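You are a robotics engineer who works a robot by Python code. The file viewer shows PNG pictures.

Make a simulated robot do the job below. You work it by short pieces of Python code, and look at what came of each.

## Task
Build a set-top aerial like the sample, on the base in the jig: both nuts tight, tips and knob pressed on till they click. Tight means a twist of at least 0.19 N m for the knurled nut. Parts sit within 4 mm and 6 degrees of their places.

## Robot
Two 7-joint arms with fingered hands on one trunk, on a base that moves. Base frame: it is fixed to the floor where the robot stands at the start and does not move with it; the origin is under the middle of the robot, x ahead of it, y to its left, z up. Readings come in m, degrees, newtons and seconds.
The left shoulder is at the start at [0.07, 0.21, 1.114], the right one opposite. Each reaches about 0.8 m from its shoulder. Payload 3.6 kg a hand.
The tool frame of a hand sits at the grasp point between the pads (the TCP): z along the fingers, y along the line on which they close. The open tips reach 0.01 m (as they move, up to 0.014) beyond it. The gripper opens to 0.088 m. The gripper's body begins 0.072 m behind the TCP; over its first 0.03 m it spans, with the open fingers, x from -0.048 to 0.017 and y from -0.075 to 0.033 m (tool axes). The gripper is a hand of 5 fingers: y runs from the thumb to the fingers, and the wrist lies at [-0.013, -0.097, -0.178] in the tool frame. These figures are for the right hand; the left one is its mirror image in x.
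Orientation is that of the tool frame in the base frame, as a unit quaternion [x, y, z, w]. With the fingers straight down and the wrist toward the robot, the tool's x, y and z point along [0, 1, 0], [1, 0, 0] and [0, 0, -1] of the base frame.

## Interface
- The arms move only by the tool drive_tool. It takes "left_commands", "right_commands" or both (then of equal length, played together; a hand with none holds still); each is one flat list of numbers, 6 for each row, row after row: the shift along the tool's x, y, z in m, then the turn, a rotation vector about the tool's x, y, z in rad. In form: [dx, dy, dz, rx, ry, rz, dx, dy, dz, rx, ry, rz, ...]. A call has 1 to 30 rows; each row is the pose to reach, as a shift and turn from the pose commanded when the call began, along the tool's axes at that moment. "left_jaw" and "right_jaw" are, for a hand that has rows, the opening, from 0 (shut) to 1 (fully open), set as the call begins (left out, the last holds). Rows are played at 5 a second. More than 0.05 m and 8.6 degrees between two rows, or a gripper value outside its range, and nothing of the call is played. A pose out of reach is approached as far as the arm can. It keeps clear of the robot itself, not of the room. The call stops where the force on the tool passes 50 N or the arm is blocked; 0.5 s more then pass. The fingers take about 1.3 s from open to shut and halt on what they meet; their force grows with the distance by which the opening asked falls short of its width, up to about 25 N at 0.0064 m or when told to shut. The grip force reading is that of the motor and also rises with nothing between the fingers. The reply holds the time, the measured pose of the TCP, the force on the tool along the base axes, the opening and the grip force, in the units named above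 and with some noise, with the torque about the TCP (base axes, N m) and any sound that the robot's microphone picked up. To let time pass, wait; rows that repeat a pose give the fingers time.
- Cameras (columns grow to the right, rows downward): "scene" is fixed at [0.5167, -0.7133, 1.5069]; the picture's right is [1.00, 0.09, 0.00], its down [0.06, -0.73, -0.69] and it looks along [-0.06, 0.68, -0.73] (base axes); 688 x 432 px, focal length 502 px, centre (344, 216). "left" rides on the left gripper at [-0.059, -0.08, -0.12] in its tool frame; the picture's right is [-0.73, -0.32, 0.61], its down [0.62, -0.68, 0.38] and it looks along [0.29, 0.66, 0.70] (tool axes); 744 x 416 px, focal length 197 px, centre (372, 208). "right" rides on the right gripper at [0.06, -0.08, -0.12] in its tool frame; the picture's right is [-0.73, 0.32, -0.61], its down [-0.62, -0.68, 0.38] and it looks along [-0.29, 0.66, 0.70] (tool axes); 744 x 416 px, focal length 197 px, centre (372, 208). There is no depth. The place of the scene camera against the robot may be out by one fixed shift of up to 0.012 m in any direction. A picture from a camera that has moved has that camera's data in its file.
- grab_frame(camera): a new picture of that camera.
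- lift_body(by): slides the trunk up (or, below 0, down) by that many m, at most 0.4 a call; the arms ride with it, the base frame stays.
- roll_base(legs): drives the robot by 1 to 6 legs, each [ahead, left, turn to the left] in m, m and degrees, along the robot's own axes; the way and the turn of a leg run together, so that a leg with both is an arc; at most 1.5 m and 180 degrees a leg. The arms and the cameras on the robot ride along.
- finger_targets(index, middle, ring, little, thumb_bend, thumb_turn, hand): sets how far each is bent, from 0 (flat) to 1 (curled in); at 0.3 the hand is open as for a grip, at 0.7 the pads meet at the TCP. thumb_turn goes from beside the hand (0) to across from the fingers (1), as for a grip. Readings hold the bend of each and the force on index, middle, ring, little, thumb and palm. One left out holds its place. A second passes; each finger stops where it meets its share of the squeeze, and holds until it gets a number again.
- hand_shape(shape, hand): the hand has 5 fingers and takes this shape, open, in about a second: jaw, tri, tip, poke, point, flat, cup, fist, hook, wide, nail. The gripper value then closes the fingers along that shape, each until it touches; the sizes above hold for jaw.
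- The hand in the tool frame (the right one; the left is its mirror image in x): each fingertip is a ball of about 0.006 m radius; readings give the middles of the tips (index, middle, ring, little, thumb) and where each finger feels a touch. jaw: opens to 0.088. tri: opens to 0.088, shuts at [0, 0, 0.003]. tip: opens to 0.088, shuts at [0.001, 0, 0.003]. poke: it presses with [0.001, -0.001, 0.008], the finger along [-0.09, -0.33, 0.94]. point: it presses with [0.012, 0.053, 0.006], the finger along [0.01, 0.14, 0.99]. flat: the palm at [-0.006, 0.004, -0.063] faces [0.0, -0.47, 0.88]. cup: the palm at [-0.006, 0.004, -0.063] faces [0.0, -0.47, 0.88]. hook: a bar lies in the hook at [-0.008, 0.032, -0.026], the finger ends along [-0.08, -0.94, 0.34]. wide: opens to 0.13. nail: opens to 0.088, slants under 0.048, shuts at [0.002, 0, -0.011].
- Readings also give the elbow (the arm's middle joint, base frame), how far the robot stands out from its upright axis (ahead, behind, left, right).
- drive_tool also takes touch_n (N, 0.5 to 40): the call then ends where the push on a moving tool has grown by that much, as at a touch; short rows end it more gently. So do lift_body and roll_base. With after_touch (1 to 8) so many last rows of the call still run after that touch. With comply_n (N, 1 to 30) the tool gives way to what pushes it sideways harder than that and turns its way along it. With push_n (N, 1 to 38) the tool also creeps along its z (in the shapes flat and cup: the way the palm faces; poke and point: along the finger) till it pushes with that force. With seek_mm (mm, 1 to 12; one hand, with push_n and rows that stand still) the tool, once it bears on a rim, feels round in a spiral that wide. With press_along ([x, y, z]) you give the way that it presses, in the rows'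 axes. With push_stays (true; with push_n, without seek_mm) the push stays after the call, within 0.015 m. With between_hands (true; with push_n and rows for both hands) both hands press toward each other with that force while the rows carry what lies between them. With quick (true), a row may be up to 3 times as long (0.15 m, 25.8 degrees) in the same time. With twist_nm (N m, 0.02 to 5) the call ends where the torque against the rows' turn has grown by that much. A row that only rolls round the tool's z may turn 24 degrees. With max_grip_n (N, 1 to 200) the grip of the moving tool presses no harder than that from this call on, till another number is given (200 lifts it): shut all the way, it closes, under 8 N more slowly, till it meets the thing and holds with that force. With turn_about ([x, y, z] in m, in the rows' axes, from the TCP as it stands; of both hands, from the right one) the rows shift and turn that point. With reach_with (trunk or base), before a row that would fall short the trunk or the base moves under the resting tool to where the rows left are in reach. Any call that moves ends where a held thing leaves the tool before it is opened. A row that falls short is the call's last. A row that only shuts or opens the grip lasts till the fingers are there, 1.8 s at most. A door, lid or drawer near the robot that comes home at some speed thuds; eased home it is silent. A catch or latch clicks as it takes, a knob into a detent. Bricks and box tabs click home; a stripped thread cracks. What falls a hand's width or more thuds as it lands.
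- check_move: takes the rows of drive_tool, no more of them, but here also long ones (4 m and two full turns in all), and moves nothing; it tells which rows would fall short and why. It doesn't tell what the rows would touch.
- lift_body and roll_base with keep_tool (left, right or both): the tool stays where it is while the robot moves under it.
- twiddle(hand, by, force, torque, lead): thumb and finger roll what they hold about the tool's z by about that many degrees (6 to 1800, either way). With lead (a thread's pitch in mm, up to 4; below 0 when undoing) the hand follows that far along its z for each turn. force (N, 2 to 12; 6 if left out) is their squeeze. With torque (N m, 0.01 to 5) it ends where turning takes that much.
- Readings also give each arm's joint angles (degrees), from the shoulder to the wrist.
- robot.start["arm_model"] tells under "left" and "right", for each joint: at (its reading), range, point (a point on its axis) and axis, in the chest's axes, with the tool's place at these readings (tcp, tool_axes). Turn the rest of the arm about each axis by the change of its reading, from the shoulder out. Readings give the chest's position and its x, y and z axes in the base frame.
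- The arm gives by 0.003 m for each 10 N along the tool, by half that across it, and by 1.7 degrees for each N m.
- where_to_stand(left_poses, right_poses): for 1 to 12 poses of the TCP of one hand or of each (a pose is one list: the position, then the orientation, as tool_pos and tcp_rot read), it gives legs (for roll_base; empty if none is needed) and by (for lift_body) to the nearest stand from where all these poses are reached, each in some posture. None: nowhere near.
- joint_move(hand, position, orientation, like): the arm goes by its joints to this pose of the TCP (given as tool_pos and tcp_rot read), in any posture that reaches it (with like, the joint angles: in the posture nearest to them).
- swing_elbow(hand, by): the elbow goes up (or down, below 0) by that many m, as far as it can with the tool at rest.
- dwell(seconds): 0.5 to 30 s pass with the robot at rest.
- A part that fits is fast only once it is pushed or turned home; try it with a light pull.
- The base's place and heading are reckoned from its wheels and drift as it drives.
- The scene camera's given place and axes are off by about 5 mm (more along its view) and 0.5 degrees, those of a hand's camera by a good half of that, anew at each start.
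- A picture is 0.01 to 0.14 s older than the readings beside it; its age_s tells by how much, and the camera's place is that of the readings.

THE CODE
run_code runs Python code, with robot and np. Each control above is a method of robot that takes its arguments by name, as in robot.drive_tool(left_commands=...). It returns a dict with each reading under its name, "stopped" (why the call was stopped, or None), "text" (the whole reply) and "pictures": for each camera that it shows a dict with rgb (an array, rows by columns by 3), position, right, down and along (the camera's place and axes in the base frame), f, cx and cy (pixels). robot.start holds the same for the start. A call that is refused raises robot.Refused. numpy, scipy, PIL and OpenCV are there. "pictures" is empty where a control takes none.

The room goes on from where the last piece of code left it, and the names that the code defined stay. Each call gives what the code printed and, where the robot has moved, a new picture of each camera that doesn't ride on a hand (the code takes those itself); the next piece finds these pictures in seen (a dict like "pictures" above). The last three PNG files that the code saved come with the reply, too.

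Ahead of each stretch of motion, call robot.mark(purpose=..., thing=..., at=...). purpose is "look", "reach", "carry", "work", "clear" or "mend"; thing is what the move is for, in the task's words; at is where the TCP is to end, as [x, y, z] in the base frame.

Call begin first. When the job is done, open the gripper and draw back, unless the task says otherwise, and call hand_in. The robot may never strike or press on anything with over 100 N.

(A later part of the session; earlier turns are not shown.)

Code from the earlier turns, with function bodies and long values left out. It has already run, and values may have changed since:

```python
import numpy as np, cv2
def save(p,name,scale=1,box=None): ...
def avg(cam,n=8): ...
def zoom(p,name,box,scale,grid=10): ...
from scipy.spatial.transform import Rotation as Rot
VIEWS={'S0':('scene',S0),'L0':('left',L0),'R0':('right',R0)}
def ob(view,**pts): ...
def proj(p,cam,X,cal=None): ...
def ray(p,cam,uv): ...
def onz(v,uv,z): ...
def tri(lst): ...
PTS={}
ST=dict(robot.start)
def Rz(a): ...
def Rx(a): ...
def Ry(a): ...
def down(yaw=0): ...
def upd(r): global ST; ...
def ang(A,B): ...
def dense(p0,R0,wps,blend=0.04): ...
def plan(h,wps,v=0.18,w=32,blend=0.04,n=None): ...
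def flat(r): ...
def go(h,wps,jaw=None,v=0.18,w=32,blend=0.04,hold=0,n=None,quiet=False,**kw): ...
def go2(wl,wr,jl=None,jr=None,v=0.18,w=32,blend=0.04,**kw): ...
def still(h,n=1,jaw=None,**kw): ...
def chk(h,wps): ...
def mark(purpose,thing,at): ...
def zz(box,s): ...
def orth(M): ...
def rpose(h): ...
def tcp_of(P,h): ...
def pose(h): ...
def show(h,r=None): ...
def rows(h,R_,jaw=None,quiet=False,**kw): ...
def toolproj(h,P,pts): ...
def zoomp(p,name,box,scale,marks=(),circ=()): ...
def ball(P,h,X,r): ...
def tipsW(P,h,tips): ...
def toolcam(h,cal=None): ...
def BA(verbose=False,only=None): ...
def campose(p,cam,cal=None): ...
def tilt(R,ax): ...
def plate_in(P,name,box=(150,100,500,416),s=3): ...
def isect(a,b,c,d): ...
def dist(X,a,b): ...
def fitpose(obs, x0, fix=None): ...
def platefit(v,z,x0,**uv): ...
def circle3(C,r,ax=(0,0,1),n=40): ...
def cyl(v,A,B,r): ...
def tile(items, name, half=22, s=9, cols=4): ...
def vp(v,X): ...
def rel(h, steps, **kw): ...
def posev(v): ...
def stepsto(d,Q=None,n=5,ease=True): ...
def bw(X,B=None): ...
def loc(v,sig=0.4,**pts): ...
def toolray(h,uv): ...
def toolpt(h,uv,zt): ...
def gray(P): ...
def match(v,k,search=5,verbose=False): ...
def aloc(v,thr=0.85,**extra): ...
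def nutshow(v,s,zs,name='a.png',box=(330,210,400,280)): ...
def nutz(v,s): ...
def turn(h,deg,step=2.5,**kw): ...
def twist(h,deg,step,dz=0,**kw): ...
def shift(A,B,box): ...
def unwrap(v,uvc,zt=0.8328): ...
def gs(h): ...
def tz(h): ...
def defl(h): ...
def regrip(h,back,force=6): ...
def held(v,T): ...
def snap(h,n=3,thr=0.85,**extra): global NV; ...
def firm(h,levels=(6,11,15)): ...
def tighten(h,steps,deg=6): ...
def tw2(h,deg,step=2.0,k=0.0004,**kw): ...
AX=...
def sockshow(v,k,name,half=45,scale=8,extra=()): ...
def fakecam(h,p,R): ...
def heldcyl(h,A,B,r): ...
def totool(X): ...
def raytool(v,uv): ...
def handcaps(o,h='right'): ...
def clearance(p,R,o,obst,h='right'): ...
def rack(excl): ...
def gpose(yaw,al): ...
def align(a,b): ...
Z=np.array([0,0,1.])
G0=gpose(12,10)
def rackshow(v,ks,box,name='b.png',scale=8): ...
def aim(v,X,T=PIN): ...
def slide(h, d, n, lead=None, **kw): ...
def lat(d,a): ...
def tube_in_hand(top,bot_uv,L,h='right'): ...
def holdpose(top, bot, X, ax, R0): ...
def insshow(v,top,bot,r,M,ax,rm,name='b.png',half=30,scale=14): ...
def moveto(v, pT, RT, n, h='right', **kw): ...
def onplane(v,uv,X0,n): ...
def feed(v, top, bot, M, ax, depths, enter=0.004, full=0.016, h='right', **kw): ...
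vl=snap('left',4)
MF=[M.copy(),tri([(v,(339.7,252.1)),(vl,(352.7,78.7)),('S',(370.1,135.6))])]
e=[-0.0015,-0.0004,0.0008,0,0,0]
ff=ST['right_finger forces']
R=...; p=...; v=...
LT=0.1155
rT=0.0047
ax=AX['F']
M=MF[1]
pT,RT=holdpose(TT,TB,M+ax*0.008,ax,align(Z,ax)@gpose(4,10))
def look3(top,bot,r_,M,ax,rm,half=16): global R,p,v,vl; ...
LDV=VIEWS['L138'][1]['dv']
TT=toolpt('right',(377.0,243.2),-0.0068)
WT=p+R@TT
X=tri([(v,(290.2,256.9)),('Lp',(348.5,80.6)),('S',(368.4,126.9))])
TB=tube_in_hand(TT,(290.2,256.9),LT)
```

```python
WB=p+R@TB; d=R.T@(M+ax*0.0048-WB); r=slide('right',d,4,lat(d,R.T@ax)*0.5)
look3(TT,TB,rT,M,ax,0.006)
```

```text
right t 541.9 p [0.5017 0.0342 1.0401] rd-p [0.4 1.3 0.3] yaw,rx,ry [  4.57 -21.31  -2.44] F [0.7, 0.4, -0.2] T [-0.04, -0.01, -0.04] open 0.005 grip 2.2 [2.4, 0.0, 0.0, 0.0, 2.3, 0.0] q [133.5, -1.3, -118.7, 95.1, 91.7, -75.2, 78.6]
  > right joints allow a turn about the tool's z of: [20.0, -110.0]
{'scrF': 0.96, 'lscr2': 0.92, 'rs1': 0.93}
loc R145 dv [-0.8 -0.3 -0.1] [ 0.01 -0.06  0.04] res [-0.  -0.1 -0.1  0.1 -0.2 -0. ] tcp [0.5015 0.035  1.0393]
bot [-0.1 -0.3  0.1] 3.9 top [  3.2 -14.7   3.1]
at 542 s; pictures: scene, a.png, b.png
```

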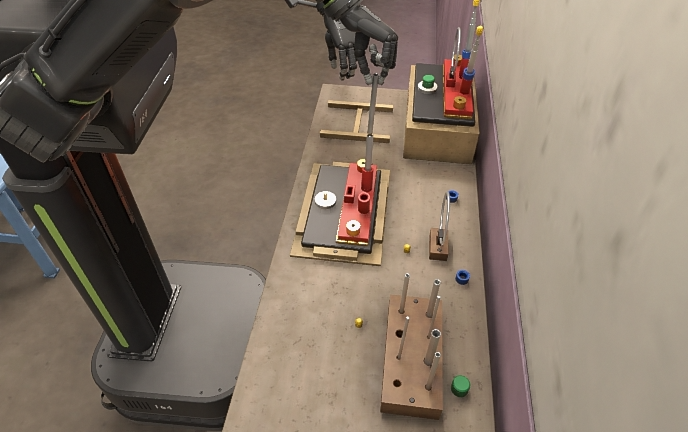

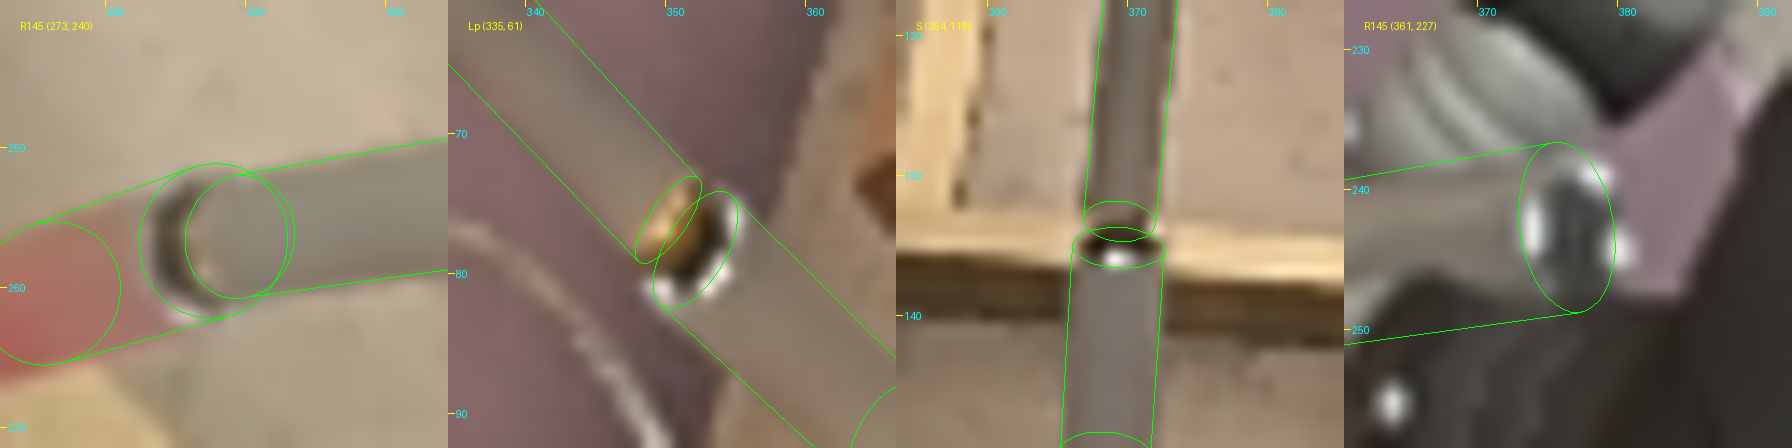

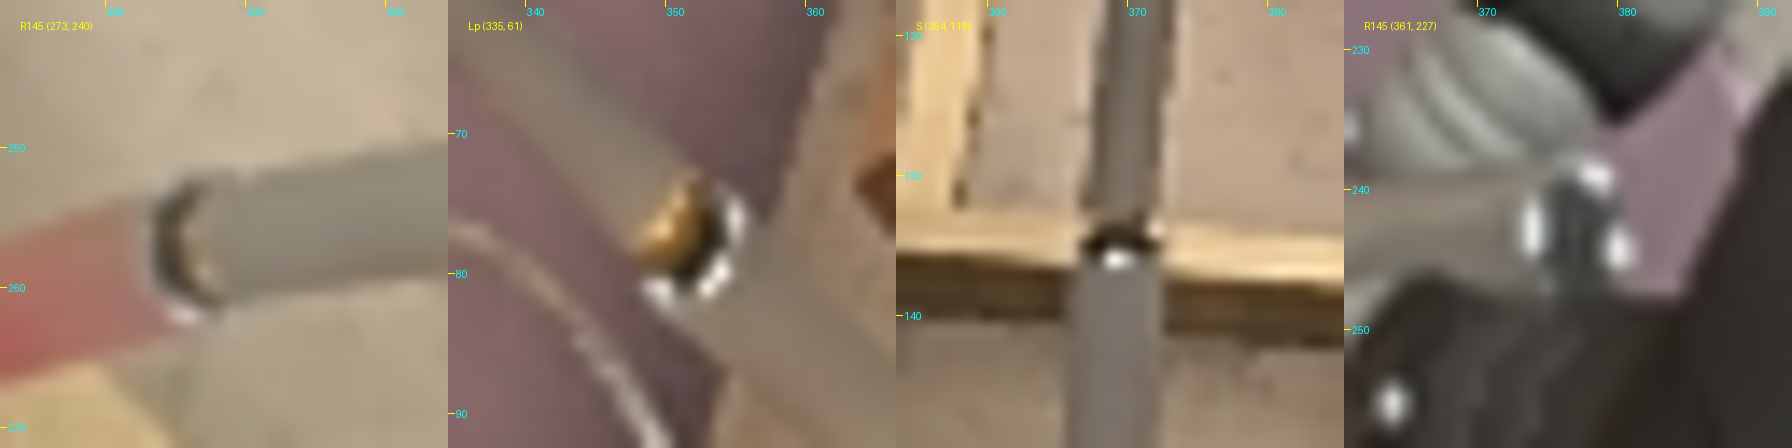

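```python
r=feed(v,TT,TB,M,ax,[-0.001,0.002,0.004,0.006,0.009,0.012,0.018,0.024],enter=0.002,full=0.012,touch_n=2.5); gs('right')
def look1(top,r_,M,ax,rm):
    global v,p,R
    v=snap('right'); p,R=posev(v); WT=p+R@top; print('top',np.round(lat(WT-M,ax)*1000,1),round((WT-M)@ax*1000,1))
    zoomp(VIEWS[v][1],'b.png',(270,220,390,285),10,[],cyl(v,WT,M,r_)+cyl(v,M,M-ax*.04,rm))
look1(TT,rT,M,ax,0.006)
```

```text
right t 544.1 p [0.4977 0.045  1.0093] rd-p [ 1.5 -0.6  1.6] yaw,rx,ry [  4.48 -21.47  -2.37] F [-0.8, -0.3, -0.4] T [0.01, 0.0, 0.02] open 0.005 grip 2.7 [2.3, 0.0, 0.0, 0.0, 2.3, 0.0] q [125.9, -1.2, -114.7, 95.6, 84.4, -80.1, 82.3]
  > right joints allow a turn about the tool's z of: [20.0, -110.0]
t 544.1 F [-0.8, -0.3, -0.4] mean [0.18, 0.04, 0.09] T [0.01, 0.0, 0.02] open 0.005 grip 2.7 [2.3, 0.0, 0.0, 0.0, 2.3, 0.0] [[0.0013, 0.008, 0.0041], [-0.0065, -0.0027, -0.0433], [0.0, -0.0106, 0.0031]] [[0.0011, 0.0042, 0.0043], None, None, None, [0.0001, -0.0058, 0.003]]
{'scrF': 0.96, 'lscr2': 0.9, 'rs1': 0.92}
loc R146 dv [ 0.4 -0.2  0.9] [0.04 0.02 0.01] res [ 0.1  0.1  0.1 -0.1 -0.2 -0.1] tcp [0.4987 0.0446 1.0092]
top [ 0.7  0.6 -0.1] 91.0
at 544 s; pictures: scene, b.png
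```

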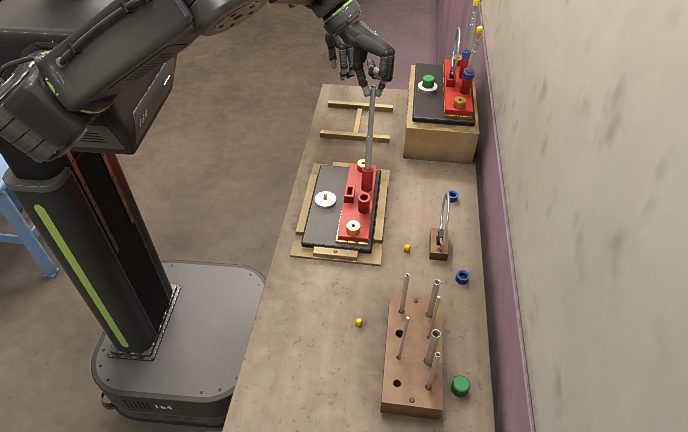

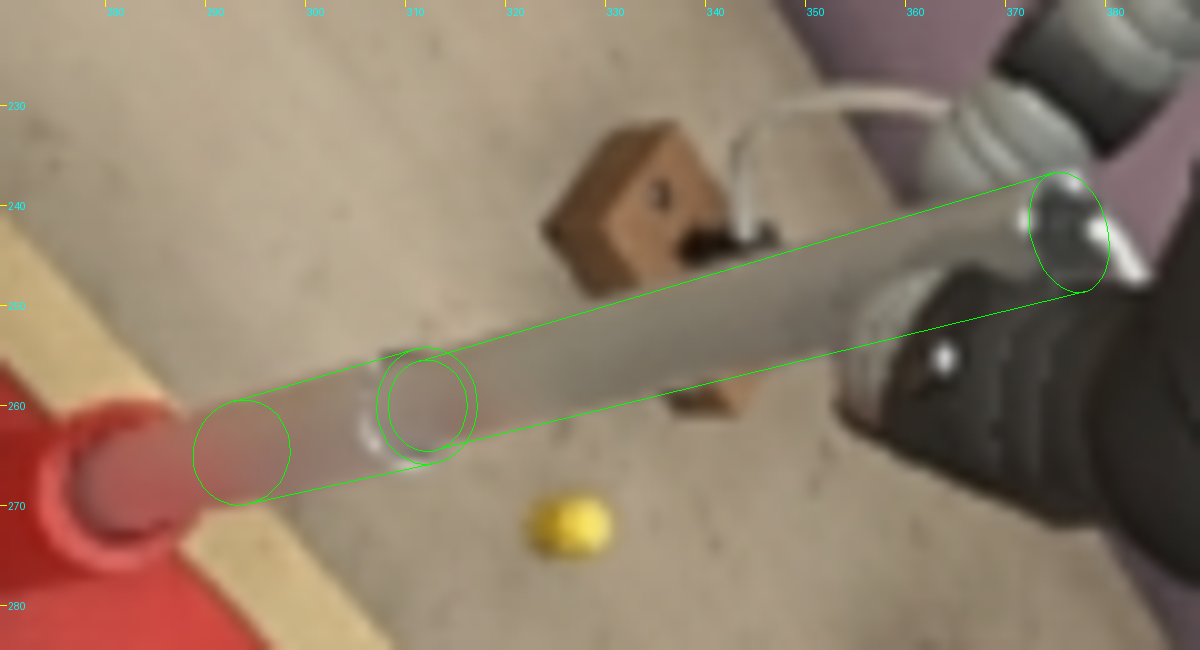

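```python
def finish(top,M,ax,stop,back,jaw):
    global v,p,R,vl
    p,R=posev(v); WT=p+R@top; d=R.T@(M+ax*stop-WT)
    r=slide('right',d,8,lat(d,R.T@ax)*0); gs('right')
    mark('clear','tube',M+ax*(stop+back))
    a=R.T@ax
    r=rows('right',[[0]*6]*2+[list(a*back*k)+[0,0,0] for k in (0.1,0.45,0.8,1)],jaw=jaw/0.088)
def topshow(X,M,r_):
    global v,p,R
    v=snap('right',4); p,R=posev(v)
    VIEWS['S']=('scene',avg('scene',4)); VIEWS['Lp']=('left',avg('left',4)); VIEWS['Lp'][1]['dv']=LDV
    tile([(vv,vp(vv,X),cyl(vv,X,M,r_)) for vv in (v,'Lp','S')],'a.png',half=12,s=18)
finish(TT,M,ax,0.019,0.035,0.020)
topshow(M+ax*0.012,M,rT)
```

```text
right t 546.0 p [0.4982 0.0281 0.9381] rd-p [-0.5  0.7  1. ] yaw,rx,ry [  4.53 -21.32  -2.39] F [0.6, 0.5, -0.1] T [0.01, 0.01, -0.01] open 0.005 grip 2.7 [2.3, 0.1, 0.1, 0.1, 2.3, 0.0] q [120.3, -1.6, -120.9, 100.2, 77.1, -76.1, 90.8]
  > right joints allow a turn about the tool's z of: [30.0, -120.0]
t 546.0 F [0.6, 0.5, -0.1] mean [0.18, 0.04, 0.09] T [0.01, 0.01, -0.01] open 0.005 grip 2.7 [2.3, 0.1, 0.1, 0.1, 2.3, 0.0] [[0.0013, 0.008, 0.0041], [-0.0065, -0.0027, -0.0433], [0.0, -0.0106, 0.0031]] [[0.0012, 0.0033, 0.004], None, None, None, [-0.0002, -0.006, 0.0017]]
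right t 548.8 p [0.4968 0.0365 0.9722] rd-p [ 1.7 -0.7  2. ] yaw,rx,ry [  4.49 -21.33  -2.43] F [-0.3, 0.0, 0.9] T [-0.02, 0.0, 0.03] open 0.017 grip 0.1 [0.1, 0.1, 0.0, 0.0, 0.0, 0.0] q [122.8, -1.0, -117.5, 98.6, 80.4, -78.3, 86.8]
  > right joints allow a turn about the tool's z of: [20.0, -120.0]
{'scrF': 0.97, 'lscr': 0.92, 'lscr2': 0.88, 'rs1': 0.94}
loc R147 dv [-0.1  0.4  1. ] [ 0.04 -0.02 -0.02] res [ 0.2  0.2 -0.2 -0.3 -0.  -0.  -0.2 -0. ] tcp [0.4972 0.0358 0.9715]
at 549 s; pictures: scene, a.png
```

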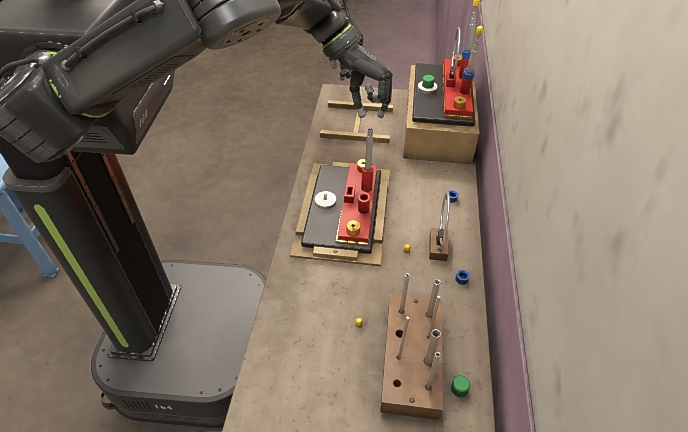

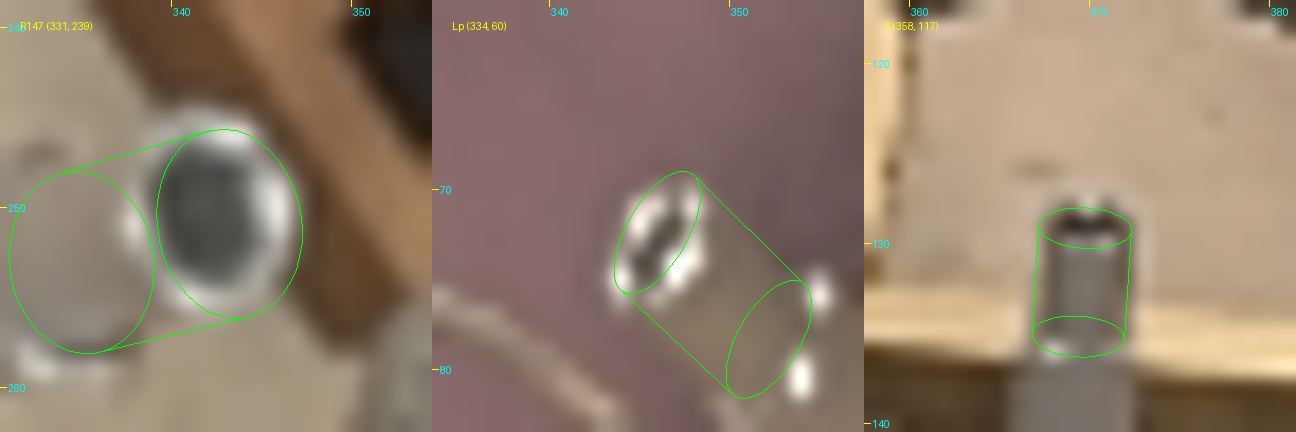

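```python
MF.append(tri([(v,(342.4,250.9)),('Lp',(346.7,73.5)),('S',(370.4,129.4))])); print(MF[2],lat(MF[2]-MF[0],ax),(MF[2]-MF[1])@ax)
A=PTS['A']; mark('reach','third tube',A-[0,0,0.006])
r=go('right',[(np.array([0.515,-0.08,0.99]),gpose(8,16)),(np.array([0.56,-0.245,0.975]),G0),(np.array([A[0],A[1],0.945]),G0)],v=0.22)
v=snap('right'); p,R=posev(v)
rackshow(v,'ABDEFH',(300,190,410,290)); print(aim(v,A-[0,0,0.009]))
```

```text
[0.4984 0.0279 0.9394] [-0.0008  0.0023 -0.0005] 0.011811420896051528
right t 552.2 p [ 0.5695 -0.2724  0.9454] rd-p [ 2.4 -0.1  1.3] yaw,rx,ry [12.18 -9.99 -2.21] F [-0.1, 0.1, -0.6] T [0.02, 0.03, -0.03] open 0.017 grip 0.1 [0.0, 0.1, 0.0, 0.1, 0.1, 0.0] q [116.8, 56.8, -122.2, 106.6, 67.8, -53.3, 43.7]
  > right joints allow a turn about the tool's z of: [80.0, -90.0]
{'scrN': 0.93, 'lscr': 0.9, 'lscr2': 0.94, 'rs1': 0.97, 'rs2': 0.93}
loc R148 dv [ 0.9 -0.3 -0.1] [-0.08  0.06  0.1 ] res [-0.  -0.1  0.4 -0.  -0.1  0.1  0.2 -0.3 -0.2  0.5] tcp [ 0.5699 -0.2728  0.9462]
[ 0.0097 -0.0017  0.0419]
at 552 s; pictures: scene, b.png
```

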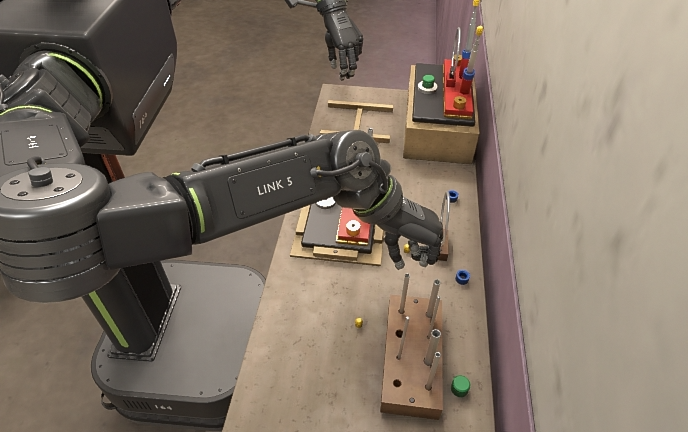

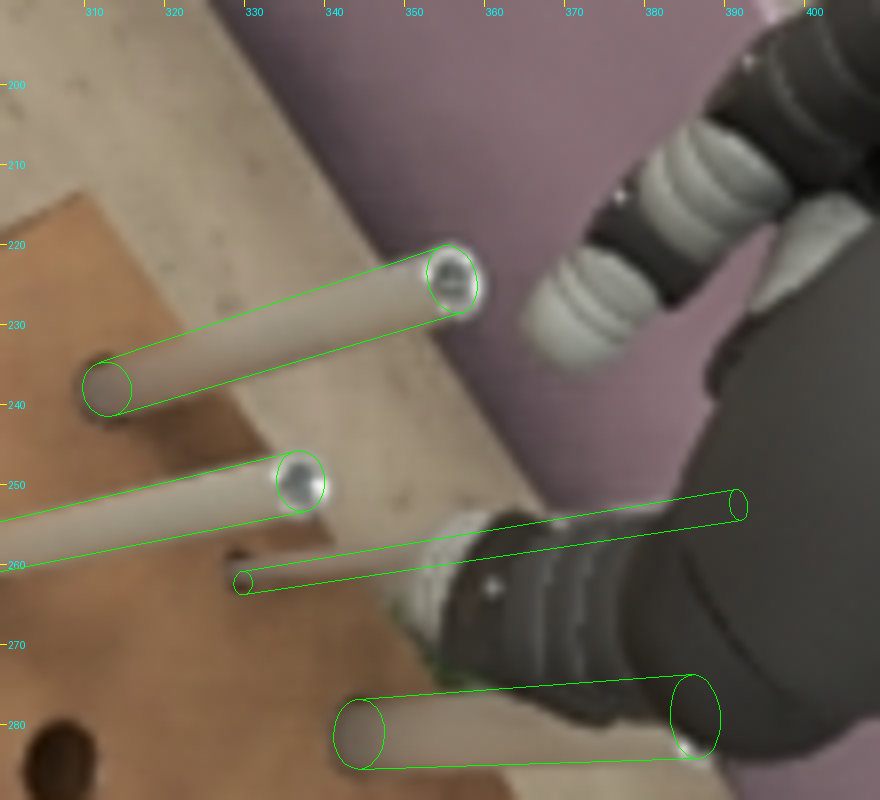

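```python
def pick(k,depth=0.009,force=2.5,lift=0.045,nm='tube',dest=None):
    global v,p,R
    X=PTS[k]-[0,0,depth]; p,R=posev(v); d=aim(v,X); up=R.T@Z
    r=slide('right',d,6,lat(d,up),quiet=True)
    v=snap('right'); p,R=posev(v); e=aim(v,X); print('resid',np.round(e*1000,1),ST['right_wrist_force'])
    rackshow(v,k,(335,210,405,280),'c.png',scale=8)
    if np.linalg.norm(e)>0.003: return False
    ST.pop('right_touch',None)
    r=rows('right',[list(e)+[0,0,0]]*5,jaw=0,max_grip_n=force,quiet=True); gs('right')
    v=snap('right'); p,R=posev(v); rackshow(v,k,(335,210,405,280),'a.png',scale=8)
    ff=ST['right_finger forces']
    if not(ff[0]>1.0 and ff[4]>1.0): return False
    mark('carry',nm,dest)
    r=slide('right',R.T@Z*lift,6); gs('right')
    v=snap('right'); p,R=posev(v); zoom(VIEWS[v][1],'b.png',(280,215,400,285),10); return True
print(pick('A',nm='third tube',dest=MF[2]+ax*0.008))
```

```text
{'lscr': 0.93, 'lscr2': 0.94, 'rs1': 0.97, 'rs2': 0.93}
loc R149 dv [ 0.5 -0.2  0.6] [-0.04  0.05  0.04] res [ 0.2 -0.1 -0.1  0.3  0.2 -0.6 -0.2  0.3] tcp [ 0.5658 -0.2704  0.9042]
resid [-0.9  1.9  1.1] [-0.4, -0.3, 0.8]
t 554.9 F [0.4, -1.0, 0.2] mean [-0.16, 0.07, 0.13] T [0.01, -0.02, -0.04] open 0.0016 grip 2.4 [3.2, 0.1, 0.1, 0.0, 3.2, 0.0] [[0.0011, 0.006, 0.0041], [-0.0071, -0.0033, -0.0428], [0.0007, -0.0108, 0.0037]] [[0.0012, 0.0021, 0.0034], None, None, None, [0.0006, -0.0056, 0.003]]
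{'lscr': 0.95, 'lscr2': 0.95, 'rs1': 0.98, 'rs2': 0.92}
loc R150 dv [ 0.3 -0.3 -0.2] [-0.04  0.03  0.04] res [ 0.2 -0.1 -0.2  0.2  0.1 -0.6 -0.1  0.5] tcp [ 0.5684 -0.2711  0.9022]
right t 556.5 p [ 0.5707 -0.2712  0.9479] rd-p [0.3 0.1 1.3] yaw,rx,ry [12.18 -9.89 -2.16] F [-0.5, 0.3, -0.2] T [0.02, -0.01, -0.01] open 0.0012 grip 3.2 [2.5, 0.0, 0.0, 0.0, 2.7, 0.0] q [116.0, 56.9, -121.2, 106.6, 67.5, -53.8, 43.7]
  > right joints allow a turn about the tool's z of: [80.0, -90.0]
t 556.5 F [-0.5, 0.3, -0.2] mean [-0.16, 0.07, 0.13] T [0.02, -0.01, -0.01] open 0.0012 grip 3.2 [2.5, 0.0, 0.0, 0.0, 2.7, 0.0] [[0.0011, 0.006, 0.0041], [-0.0075, -0.0026, -0.0435], [0.0007, -0.0108, 0.0037]] [[0.0009, 0.002, 0.0046], None, None, None, [0.0008, -0.0054, 0.0032]]
{'scrN': 0.94, 'lscr': 0.92, 'lscr2': 0.92, 'rs1': 0.97, 'rs2': 0.96}
loc R151 dv [-0.2  0.1 -0.3] [-0.11  0.01  0.09] res [-0.  -0.2  0.2 -0.1 -0.1  0.2  0.1 -0.2 -0.2  0.6] tcp [ 0.5701 -0.2712  0.9478]
True
at 557 s; pictures: scene, c.png, a.png, b.png
```

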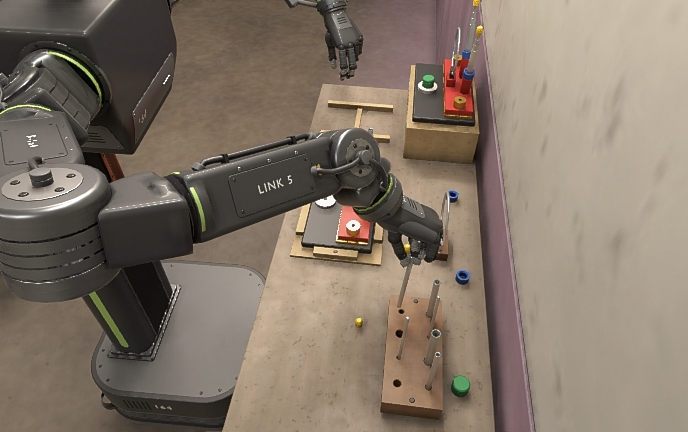

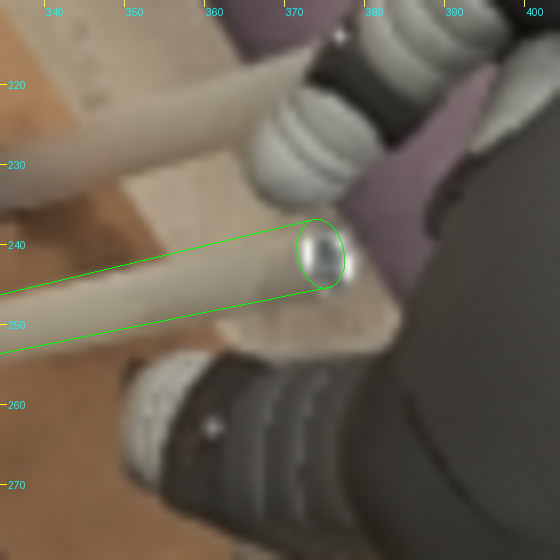

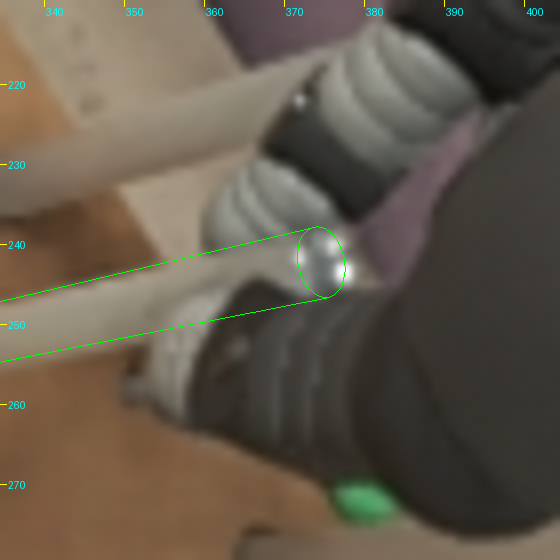

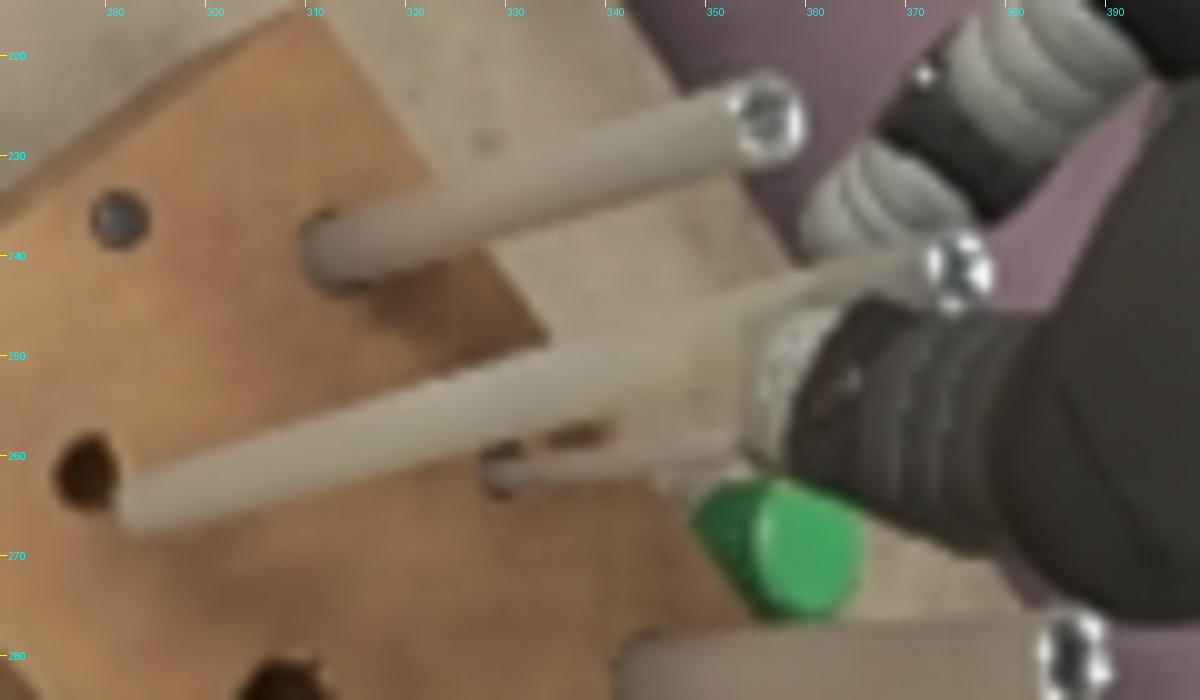

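```python
def unit(x): x=np.array(x,float); return x/np.linalg.norm(x)
def carry(top_uv,ztop,bot_uv,L,M,ax,via,lean=0.33,hov=0.008,yaw=4):
    global TT,TB
    TT=toolpt('right',top_uv,ztop); TB=tube_in_hand(TT,bot_uv,L); print(TT,TB)
    a2=unit(Z+(ax-Z)*lean)
    pT,RT=holdpose(TT,TB,M+ax*hov,a2,align(Z,a2)@gpose(yaw,10)); print(pT)
    wp=[(np.array(x),Rot.from_matrix(np.array([G0,RT])).mean(weights=[1-u,u]).as_matrix()) for x,u in via]
    r=go('right',wp+[(pT+Z*0.018,RT),(pT,RT)],v=0.18); gs('right')
LT=0.1235; rT=0.0034; M=MF[2]; ax=unit(MF[2]-(MF[0]-AX['F']*0.02)); print(ax)
carry((375.6,241.6),-0.0065,(294.3,265.0),LT,M,ax,[((0.545,-0.25,0.99),0.02),((0.505,-0.09,1.08),0.6)])
look3(TT,TB,rT,M,ax,0.0047)
```

```text
[0.0012 0.2298 0.9732]
[-0.0021  0.002  -0.0065] [ 0.0191 -0.0064  0.1149]
[0.4969 0.0395 1.0633]
right t 560.5 p [0.496  0.0389 1.0624] rd-p [ 0.3 -0.2  0.1] yaw,rx,ry [  4.42 -14.05  -4.54] F [0.1, 0.7, 0.1] T [-0.03, 0.03, 0.02] open 0.0012 grip 2.7 [2.6, 0.0, 0.1, 0.0, 2.6, 0.0] q [136.6, 2.9, -116.9, 99.2, 91.2, -71.4, 82.9]
  > right joints allow a turn about the tool's z of: [30.0, -110.0]
t 560.5 F [0.1, 0.7, 0.1] mean [-0.16, 0.07, 0.13] T [-0.03, 0.03, 0.02] open 0.0012 grip 2.7 [2.6, 0.0, 0.1, 0.0, 2.6, 0.0] [[0.0011, 0.006, 0.0041], [-0.0075, -0.0026, -0.0435], [0.0005, -0.0093, 0.0032]] [[0.0005, 0.002, 0.0041], None, None, None, [-0.0001, -0.0051, 0.0039]]
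{'scrN': 0.92, 'scrF': 0.95, 'lscr': 0.87, 'rs1': 0.96}
loc R152 dv [-0.4 -0.1 -0.2] [ 0.   -0.05  0.01] res [ 0.2  0.1 -0.  -0.  -0.2 -0.3 -0.2  0.2] tcp [0.4957 0.0393 1.062 ]
bot [-1.4  0.1 -0. ] 6.7 top [ -1.2 -18.5   4.4]
at 561 s; pictures: scene, a.png, b.png
```

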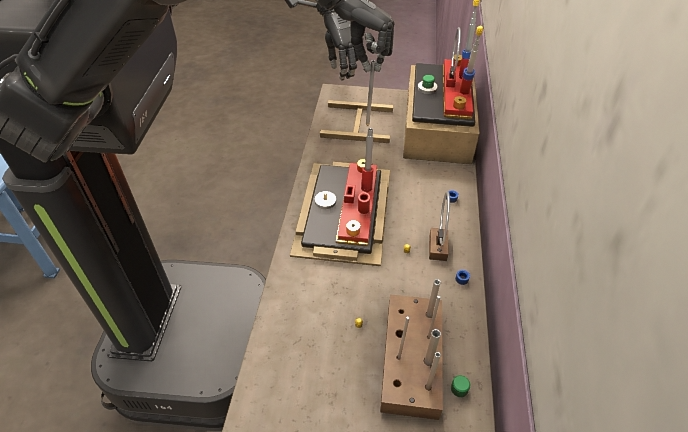

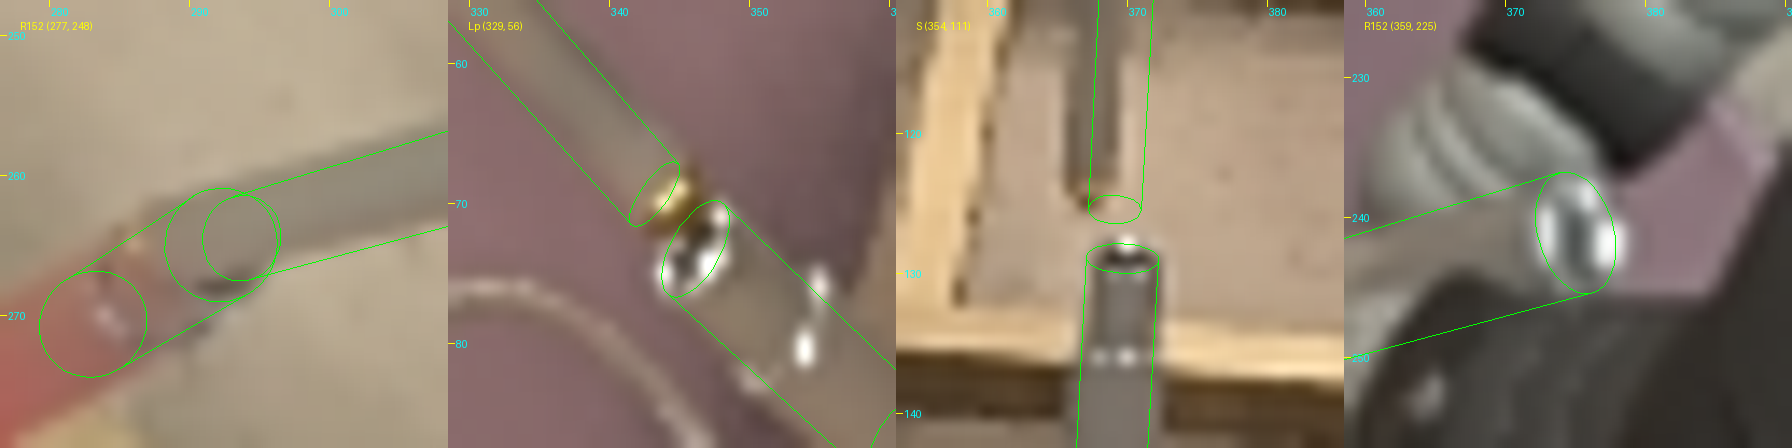

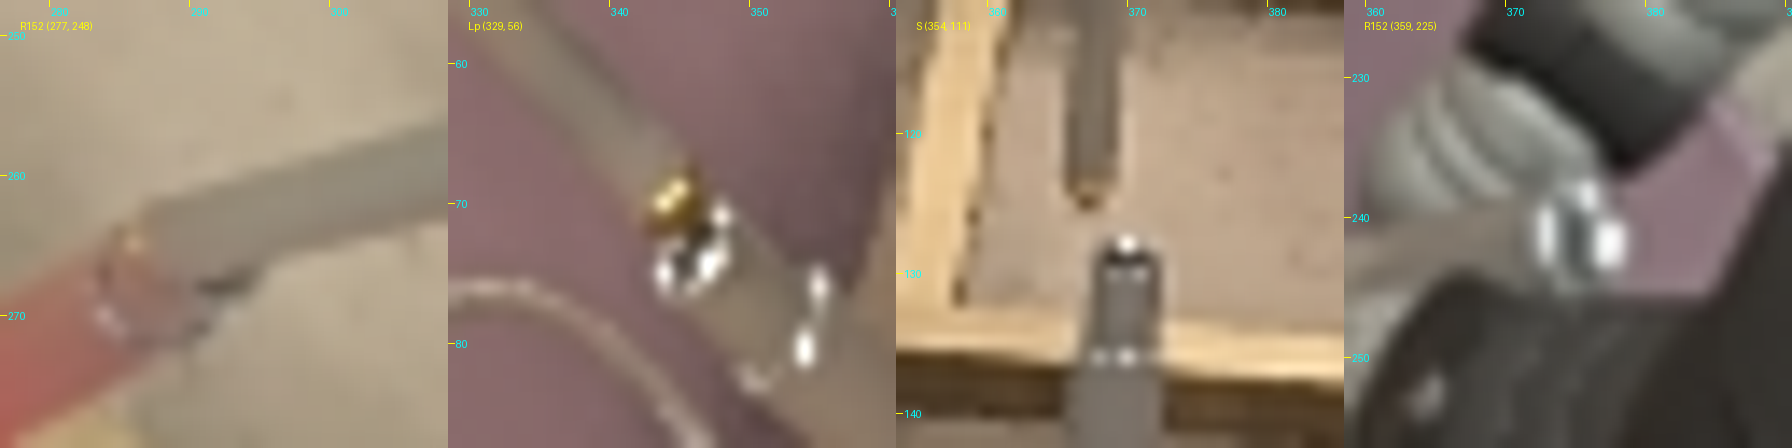

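```python
def locate(uvh,uvl,uvs,L):
    global TB
    WT=p+R@TT; X=tri([(v,uvh),('Lp',uvl),('S',uvs)]); print('tri',X,'len',round(np.linalg.norm(X-WT),4),[np.round(vp(a,X)-b,1) for a,b in ((v,uvh),('Lp',uvl),('S',uvs))])
    B1=p+R@tube_in_hand(TT,uvh,L); print('hand',B1); X=(X+B1)/2; TB=R.T@(X-p); print('off',np.round(lat(X-M,ax)*1000,1),round((X-M)@ax*1000,1)); return X
def onaxis(hov,n=3):
    WB=p+R@TB; d=R.T@(M+ax*hov-WB); return slide('right',d,n,lat(d,R.T@ax)*0.5)
TT=toolpt('right',(375.9,241.9),-0.0065)
locate((289.0,265.4),(344.5,69.8),(367.8,124.6),LT)
onaxis(0.0045); look3(TT,TB,rT,M,ax,0.0047,half=14)
```

```text
tri [0.4932 0.034  0.946 ] len 0.1232 [array([ 0.7, -0.1]), array([0.5, 0.5]), array([-0.1, -0.3])]
hand [0.4928 0.0344 0.9457]
off [-5.4  4.5 -1. ] 7.8
right t 561.6 p [0.5015 0.0345 1.0603] rd-p [1.4 0.5 1.5] yaw,rx,ry [  4.38 -13.93  -4.44] F [0.8, -0.7, -0.3] T [0.01, -0.03, -0.02] open 0.0012 grip 2.5 [2.6, 0.0, 0.0, 0.1, 2.5, 0.0] q [136.1, 3.6, -117.5, 99.0, 90.6, -71.0, 82.2]
  > right joints allow a turn about the tool's z of: [30.0, -110.0]
{'scrN': 0.93, 'scrF': 0.95, 'rs1': 0.95}
loc R153 dv [0.5 0.6 0.3] [-0.02  0.03 -0.04] res [ 0.2 -0.   0.1  0.1 -0.2  0. ] tcp [0.5015 0.0335 1.0604]
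bot [ 0.3 -0.6  0.1] 4.8 top [  4.6 -24.    5.7]
at 562 s; pictures: scene, a.png, b.png
```

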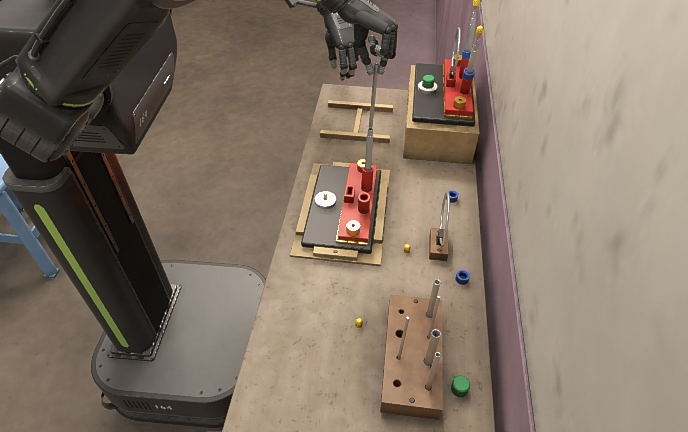

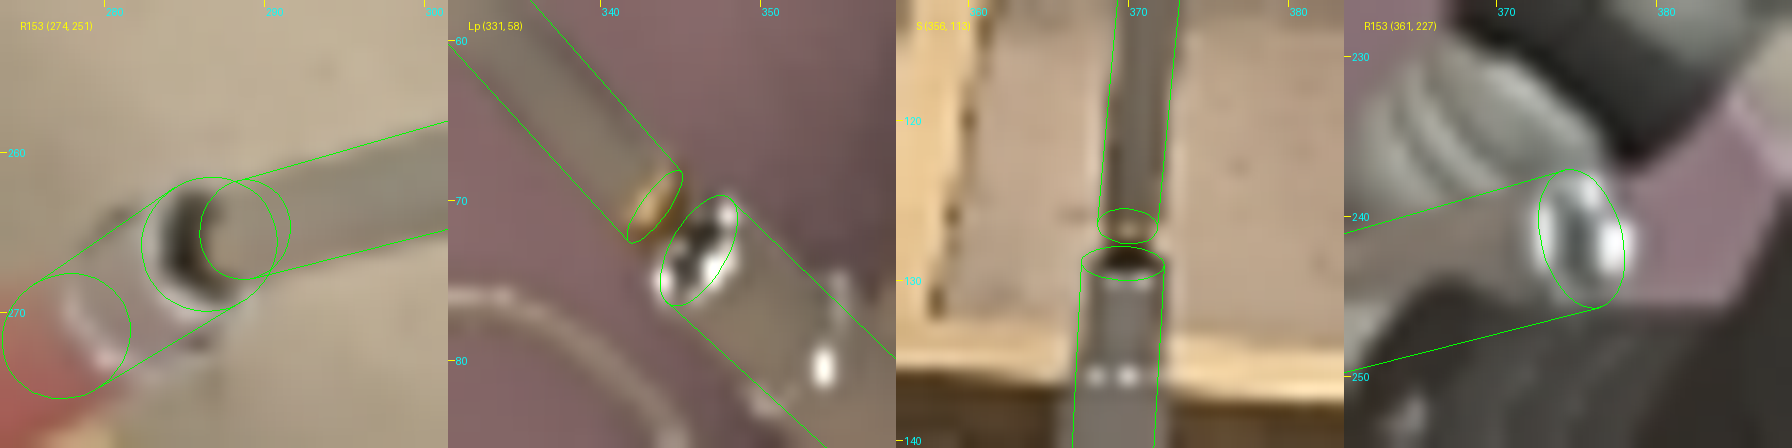

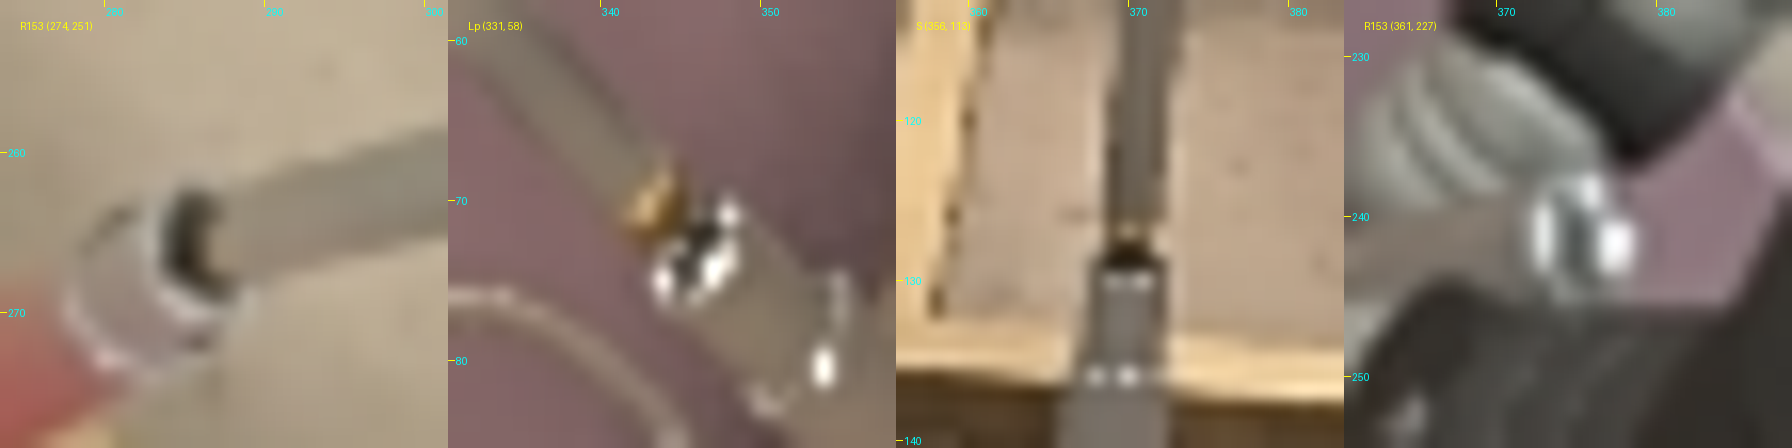

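```python
r=feed(v,TT,TB,M,ax,[-0.002,0.0005,0.0018,0.003,0.0045,0.006,0.008,0.014,0.022],enter=0.0018,full=0.008,touch_n=2.5); gs('right')
look1(TT,rT,M,ax,0.0047)
```

```text
right t 564.2 p [0.4971 0.0501 1.0298] rd-p [0.4 1.7 0.5] yaw,rx,ry [  4.49 -14.07  -4.51] F [0.3, -0.2, -0.2] T [-0.01, -0.01, -0.01] open 0.0012 grip 3.3 [2.5, 0.1, 0.0, 0.0, 2.5, 0.0] q [133.7, -0.5, -118.9, 98.9, 88.5, -69.5, 87.2]
  > right joints allow a turn about the tool's z of: [30.0, -120.0]
t 564.2 F [0.3, -0.2, -0.2] mean [-0.16, 0.07, 0.13] T [-0.01, -0.01, -0.01] open 0.0012 grip 3.3 [2.5, 0.1, 0.0, 0.0, 2.5, 0.0] [[0.0011, 0.006, 0.0041], [-0.0075, -0.0026, -0.0435], [0.0005, -0.0093, 0.0032]] [[0.001, 0.0015, 0.0037], None, None, None, [0.0007, -0.0042, 0.003]]
{'scrN': 0.86, 'scrF': 0.95, 'lscr': 0.88, 'rs1': 0.91}
loc R154 dv [-0.7 -0.6  0.2] [ 0.03 -0.07  0.05] res [ 0.1  0.2  0.1 -0.1 -0.4 -0.8 -0.2  0.3] tcp [0.4974 0.051  1.029 ]
top [ 0.4 -0.4  0.1] 99.3
at 564 s; pictures: scene, b.png
```

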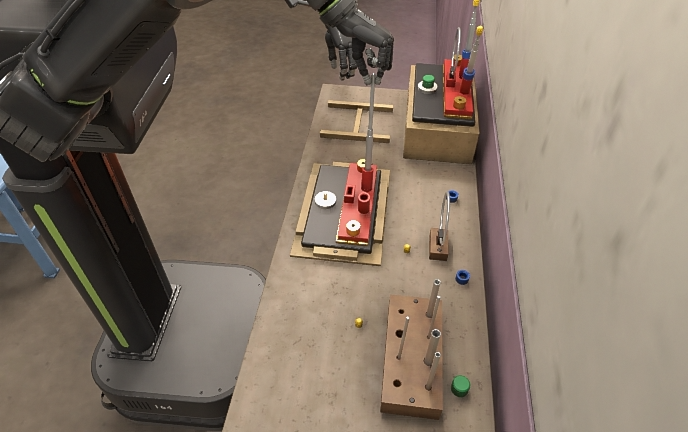

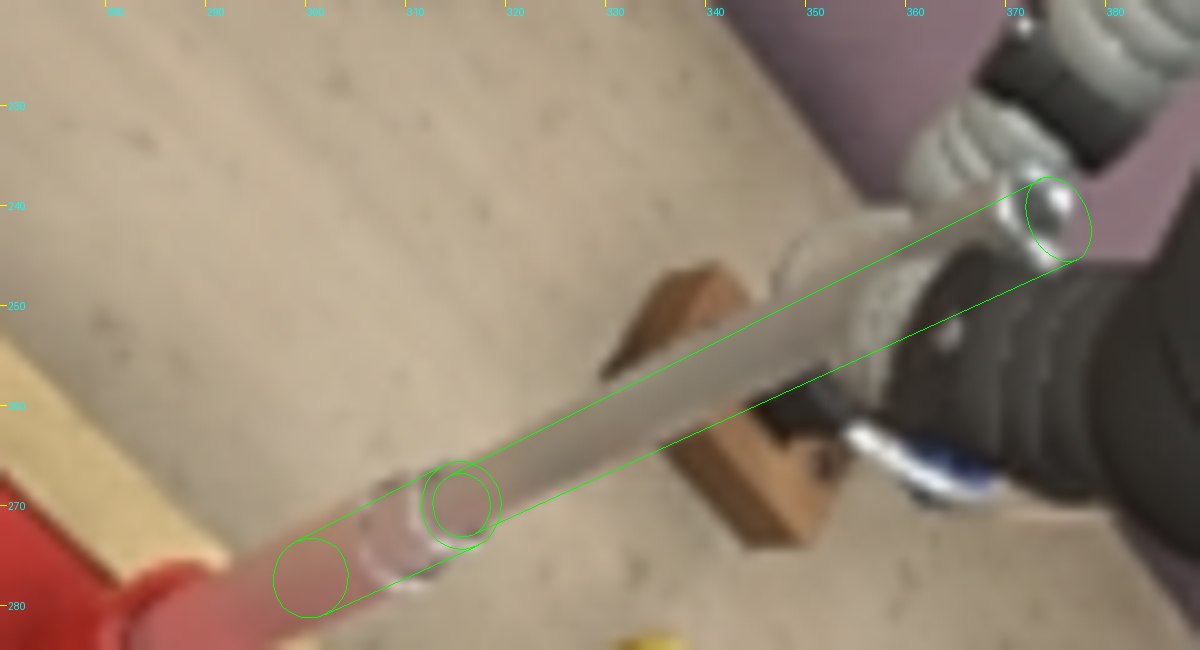

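```python
TT=toolpt('right',(374.0,241.2),-0.0065)
finish(TT,M,ax,0.019,0.033,0.018)
topshow(M+ax*0.012,M,rT)
```

```text
right t 566.3 p [0.4971 0.0319 0.9524] rd-p [ 1.   0.8 -0.1] yaw,rx,ry [  4.4  -14.08  -4.52] F [0.5, 0.2, 0.2] T [-0.04, 0.01, 0.02] open 0.0033 grip 2.7 [2.8, 0.0, 0.0, 0.0, 2.6, 0.1] q [125.7, 0.0, -123.6, 104.5, 76.9, -67.7, 97.4]
  > right joints allow a turn about the tool's z of: [40.0, -130.0]
t 566.3 F [0.5, 0.2, 0.2] mean [-0.16, 0.07, 0.13] T [-0.04, 0.01, 0.02] open 0.0033 grip 2.7 [2.8, 0.0, 0.0, 0.0, 2.6, 0.1] [[0.0014, 0.0072, 0.0041], [-0.0075, -0.0026, -0.0435], [0.0012, -0.0101, 0.0027]] [[0.001, 0.0022, 0.0029], None, None, None, [0.0007, -0.0057, 0.0034]]
right t 568.8 p [0.4991 0.0391 0.9852] rd-p [-0.8  0.7  0.3] yaw,rx,ry [  4.36 -14.11  -4.45] F [-0.4, 0.0, 0.4] T [0.0, 0.01, -0.04] open 0.0163 grip 0.1 [0.1, 0.1, 0.1, 0.1, 0.0, 0.1] q [128.1, 0.9, -120.4, 102.7, 80.8, -69.6, 92.9]
  > right joints allow a turn about the tool's z of: [30.0, -120.0]
{'scrF': 0.97, 'lscr2': 0.93, 'rs1': 0.91}
loc R155 dv [-1.2  0.5 -0.2] [-0.01 -0.1   0.01] res [-0.   0.1 -0.  -0.  -0.3 -0.1] tcp [0.4981 0.0396 0.9841]
at 569 s; pictures: scene, a.png
```

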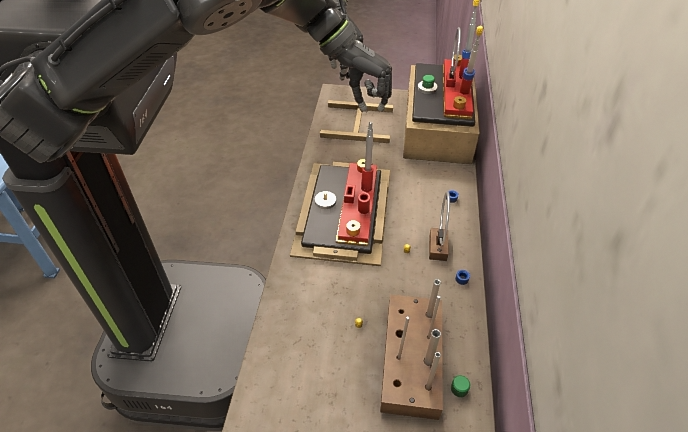

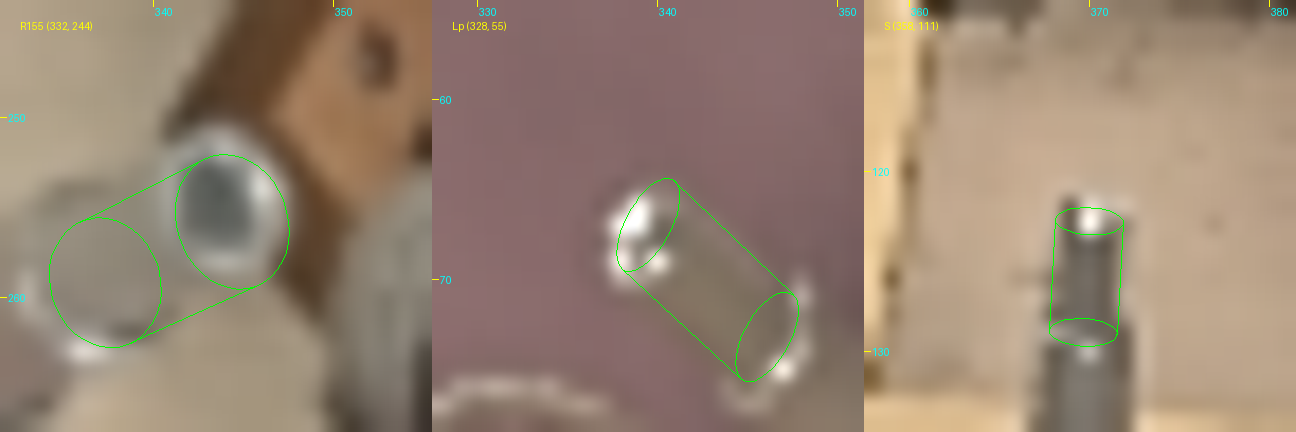

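```python
MF.append(tri([(v,(344.1,255.4)),('Lp',(339.8,68.2)),('S',(370.6,122.7))])); print(MF[3],lat(MF[3]-MF[0],ax),(MF[3]-MF[2])@ax)
E=PTS['E']; mark('reach','thin rod',E-[0,0,0.006])
r=go('right',[(np.array([0.515,-0.08,1.0]),gpose(8,13)),(np.array([0.56,-0.32,0.985]),G0),(np.array([E[0],E[1],0.955]),G0)],v=0.22)
v=snap('right'); p,R=posev(v)
rackshow(v,'BDEFH',(300,200,400,290),scale=10); print(aim(v,E-[0,0,0.009]))
```

```text
[0.4983 0.0322 0.9511] [-0.0002  0.0018 -0.0004] 0.012438954695724567
right t 572.5 p [ 0.5641 -0.3512  0.9524] rd-p [1.8 0.1 0.6] yaw,rx,ry [12.23 -9.46 -2.12] F [0.2, 0.7, 0.0] T [0.01, -0.02, -0.01] open 0.0163 grip 0.0 [0.1, 0.0, 0.0, 0.0, 0.0, 0.1] q [118.2, 66.9, -121.8, 102.6, 74.0, -51.6, 27.2]
  > right joints allow a turn about the tool's z of: [80.0, -80.0]
{'lscr': 0.91, 'lscr2': 0.95, 'rs1': 0.97, 'rs2': 0.9}
loc R156 dv [ 0.1 -0.1  0.2] [-0.03  0.02  0.03] res [ 0.2 -0.1 -0.2  0.2  0.3 -0.5 -0.3  0.3] tcp [ 0.5643 -0.3513  0.9524]
[0.0046 0.0025 0.033 ]
at 572 s; pictures: scene, b.png
```

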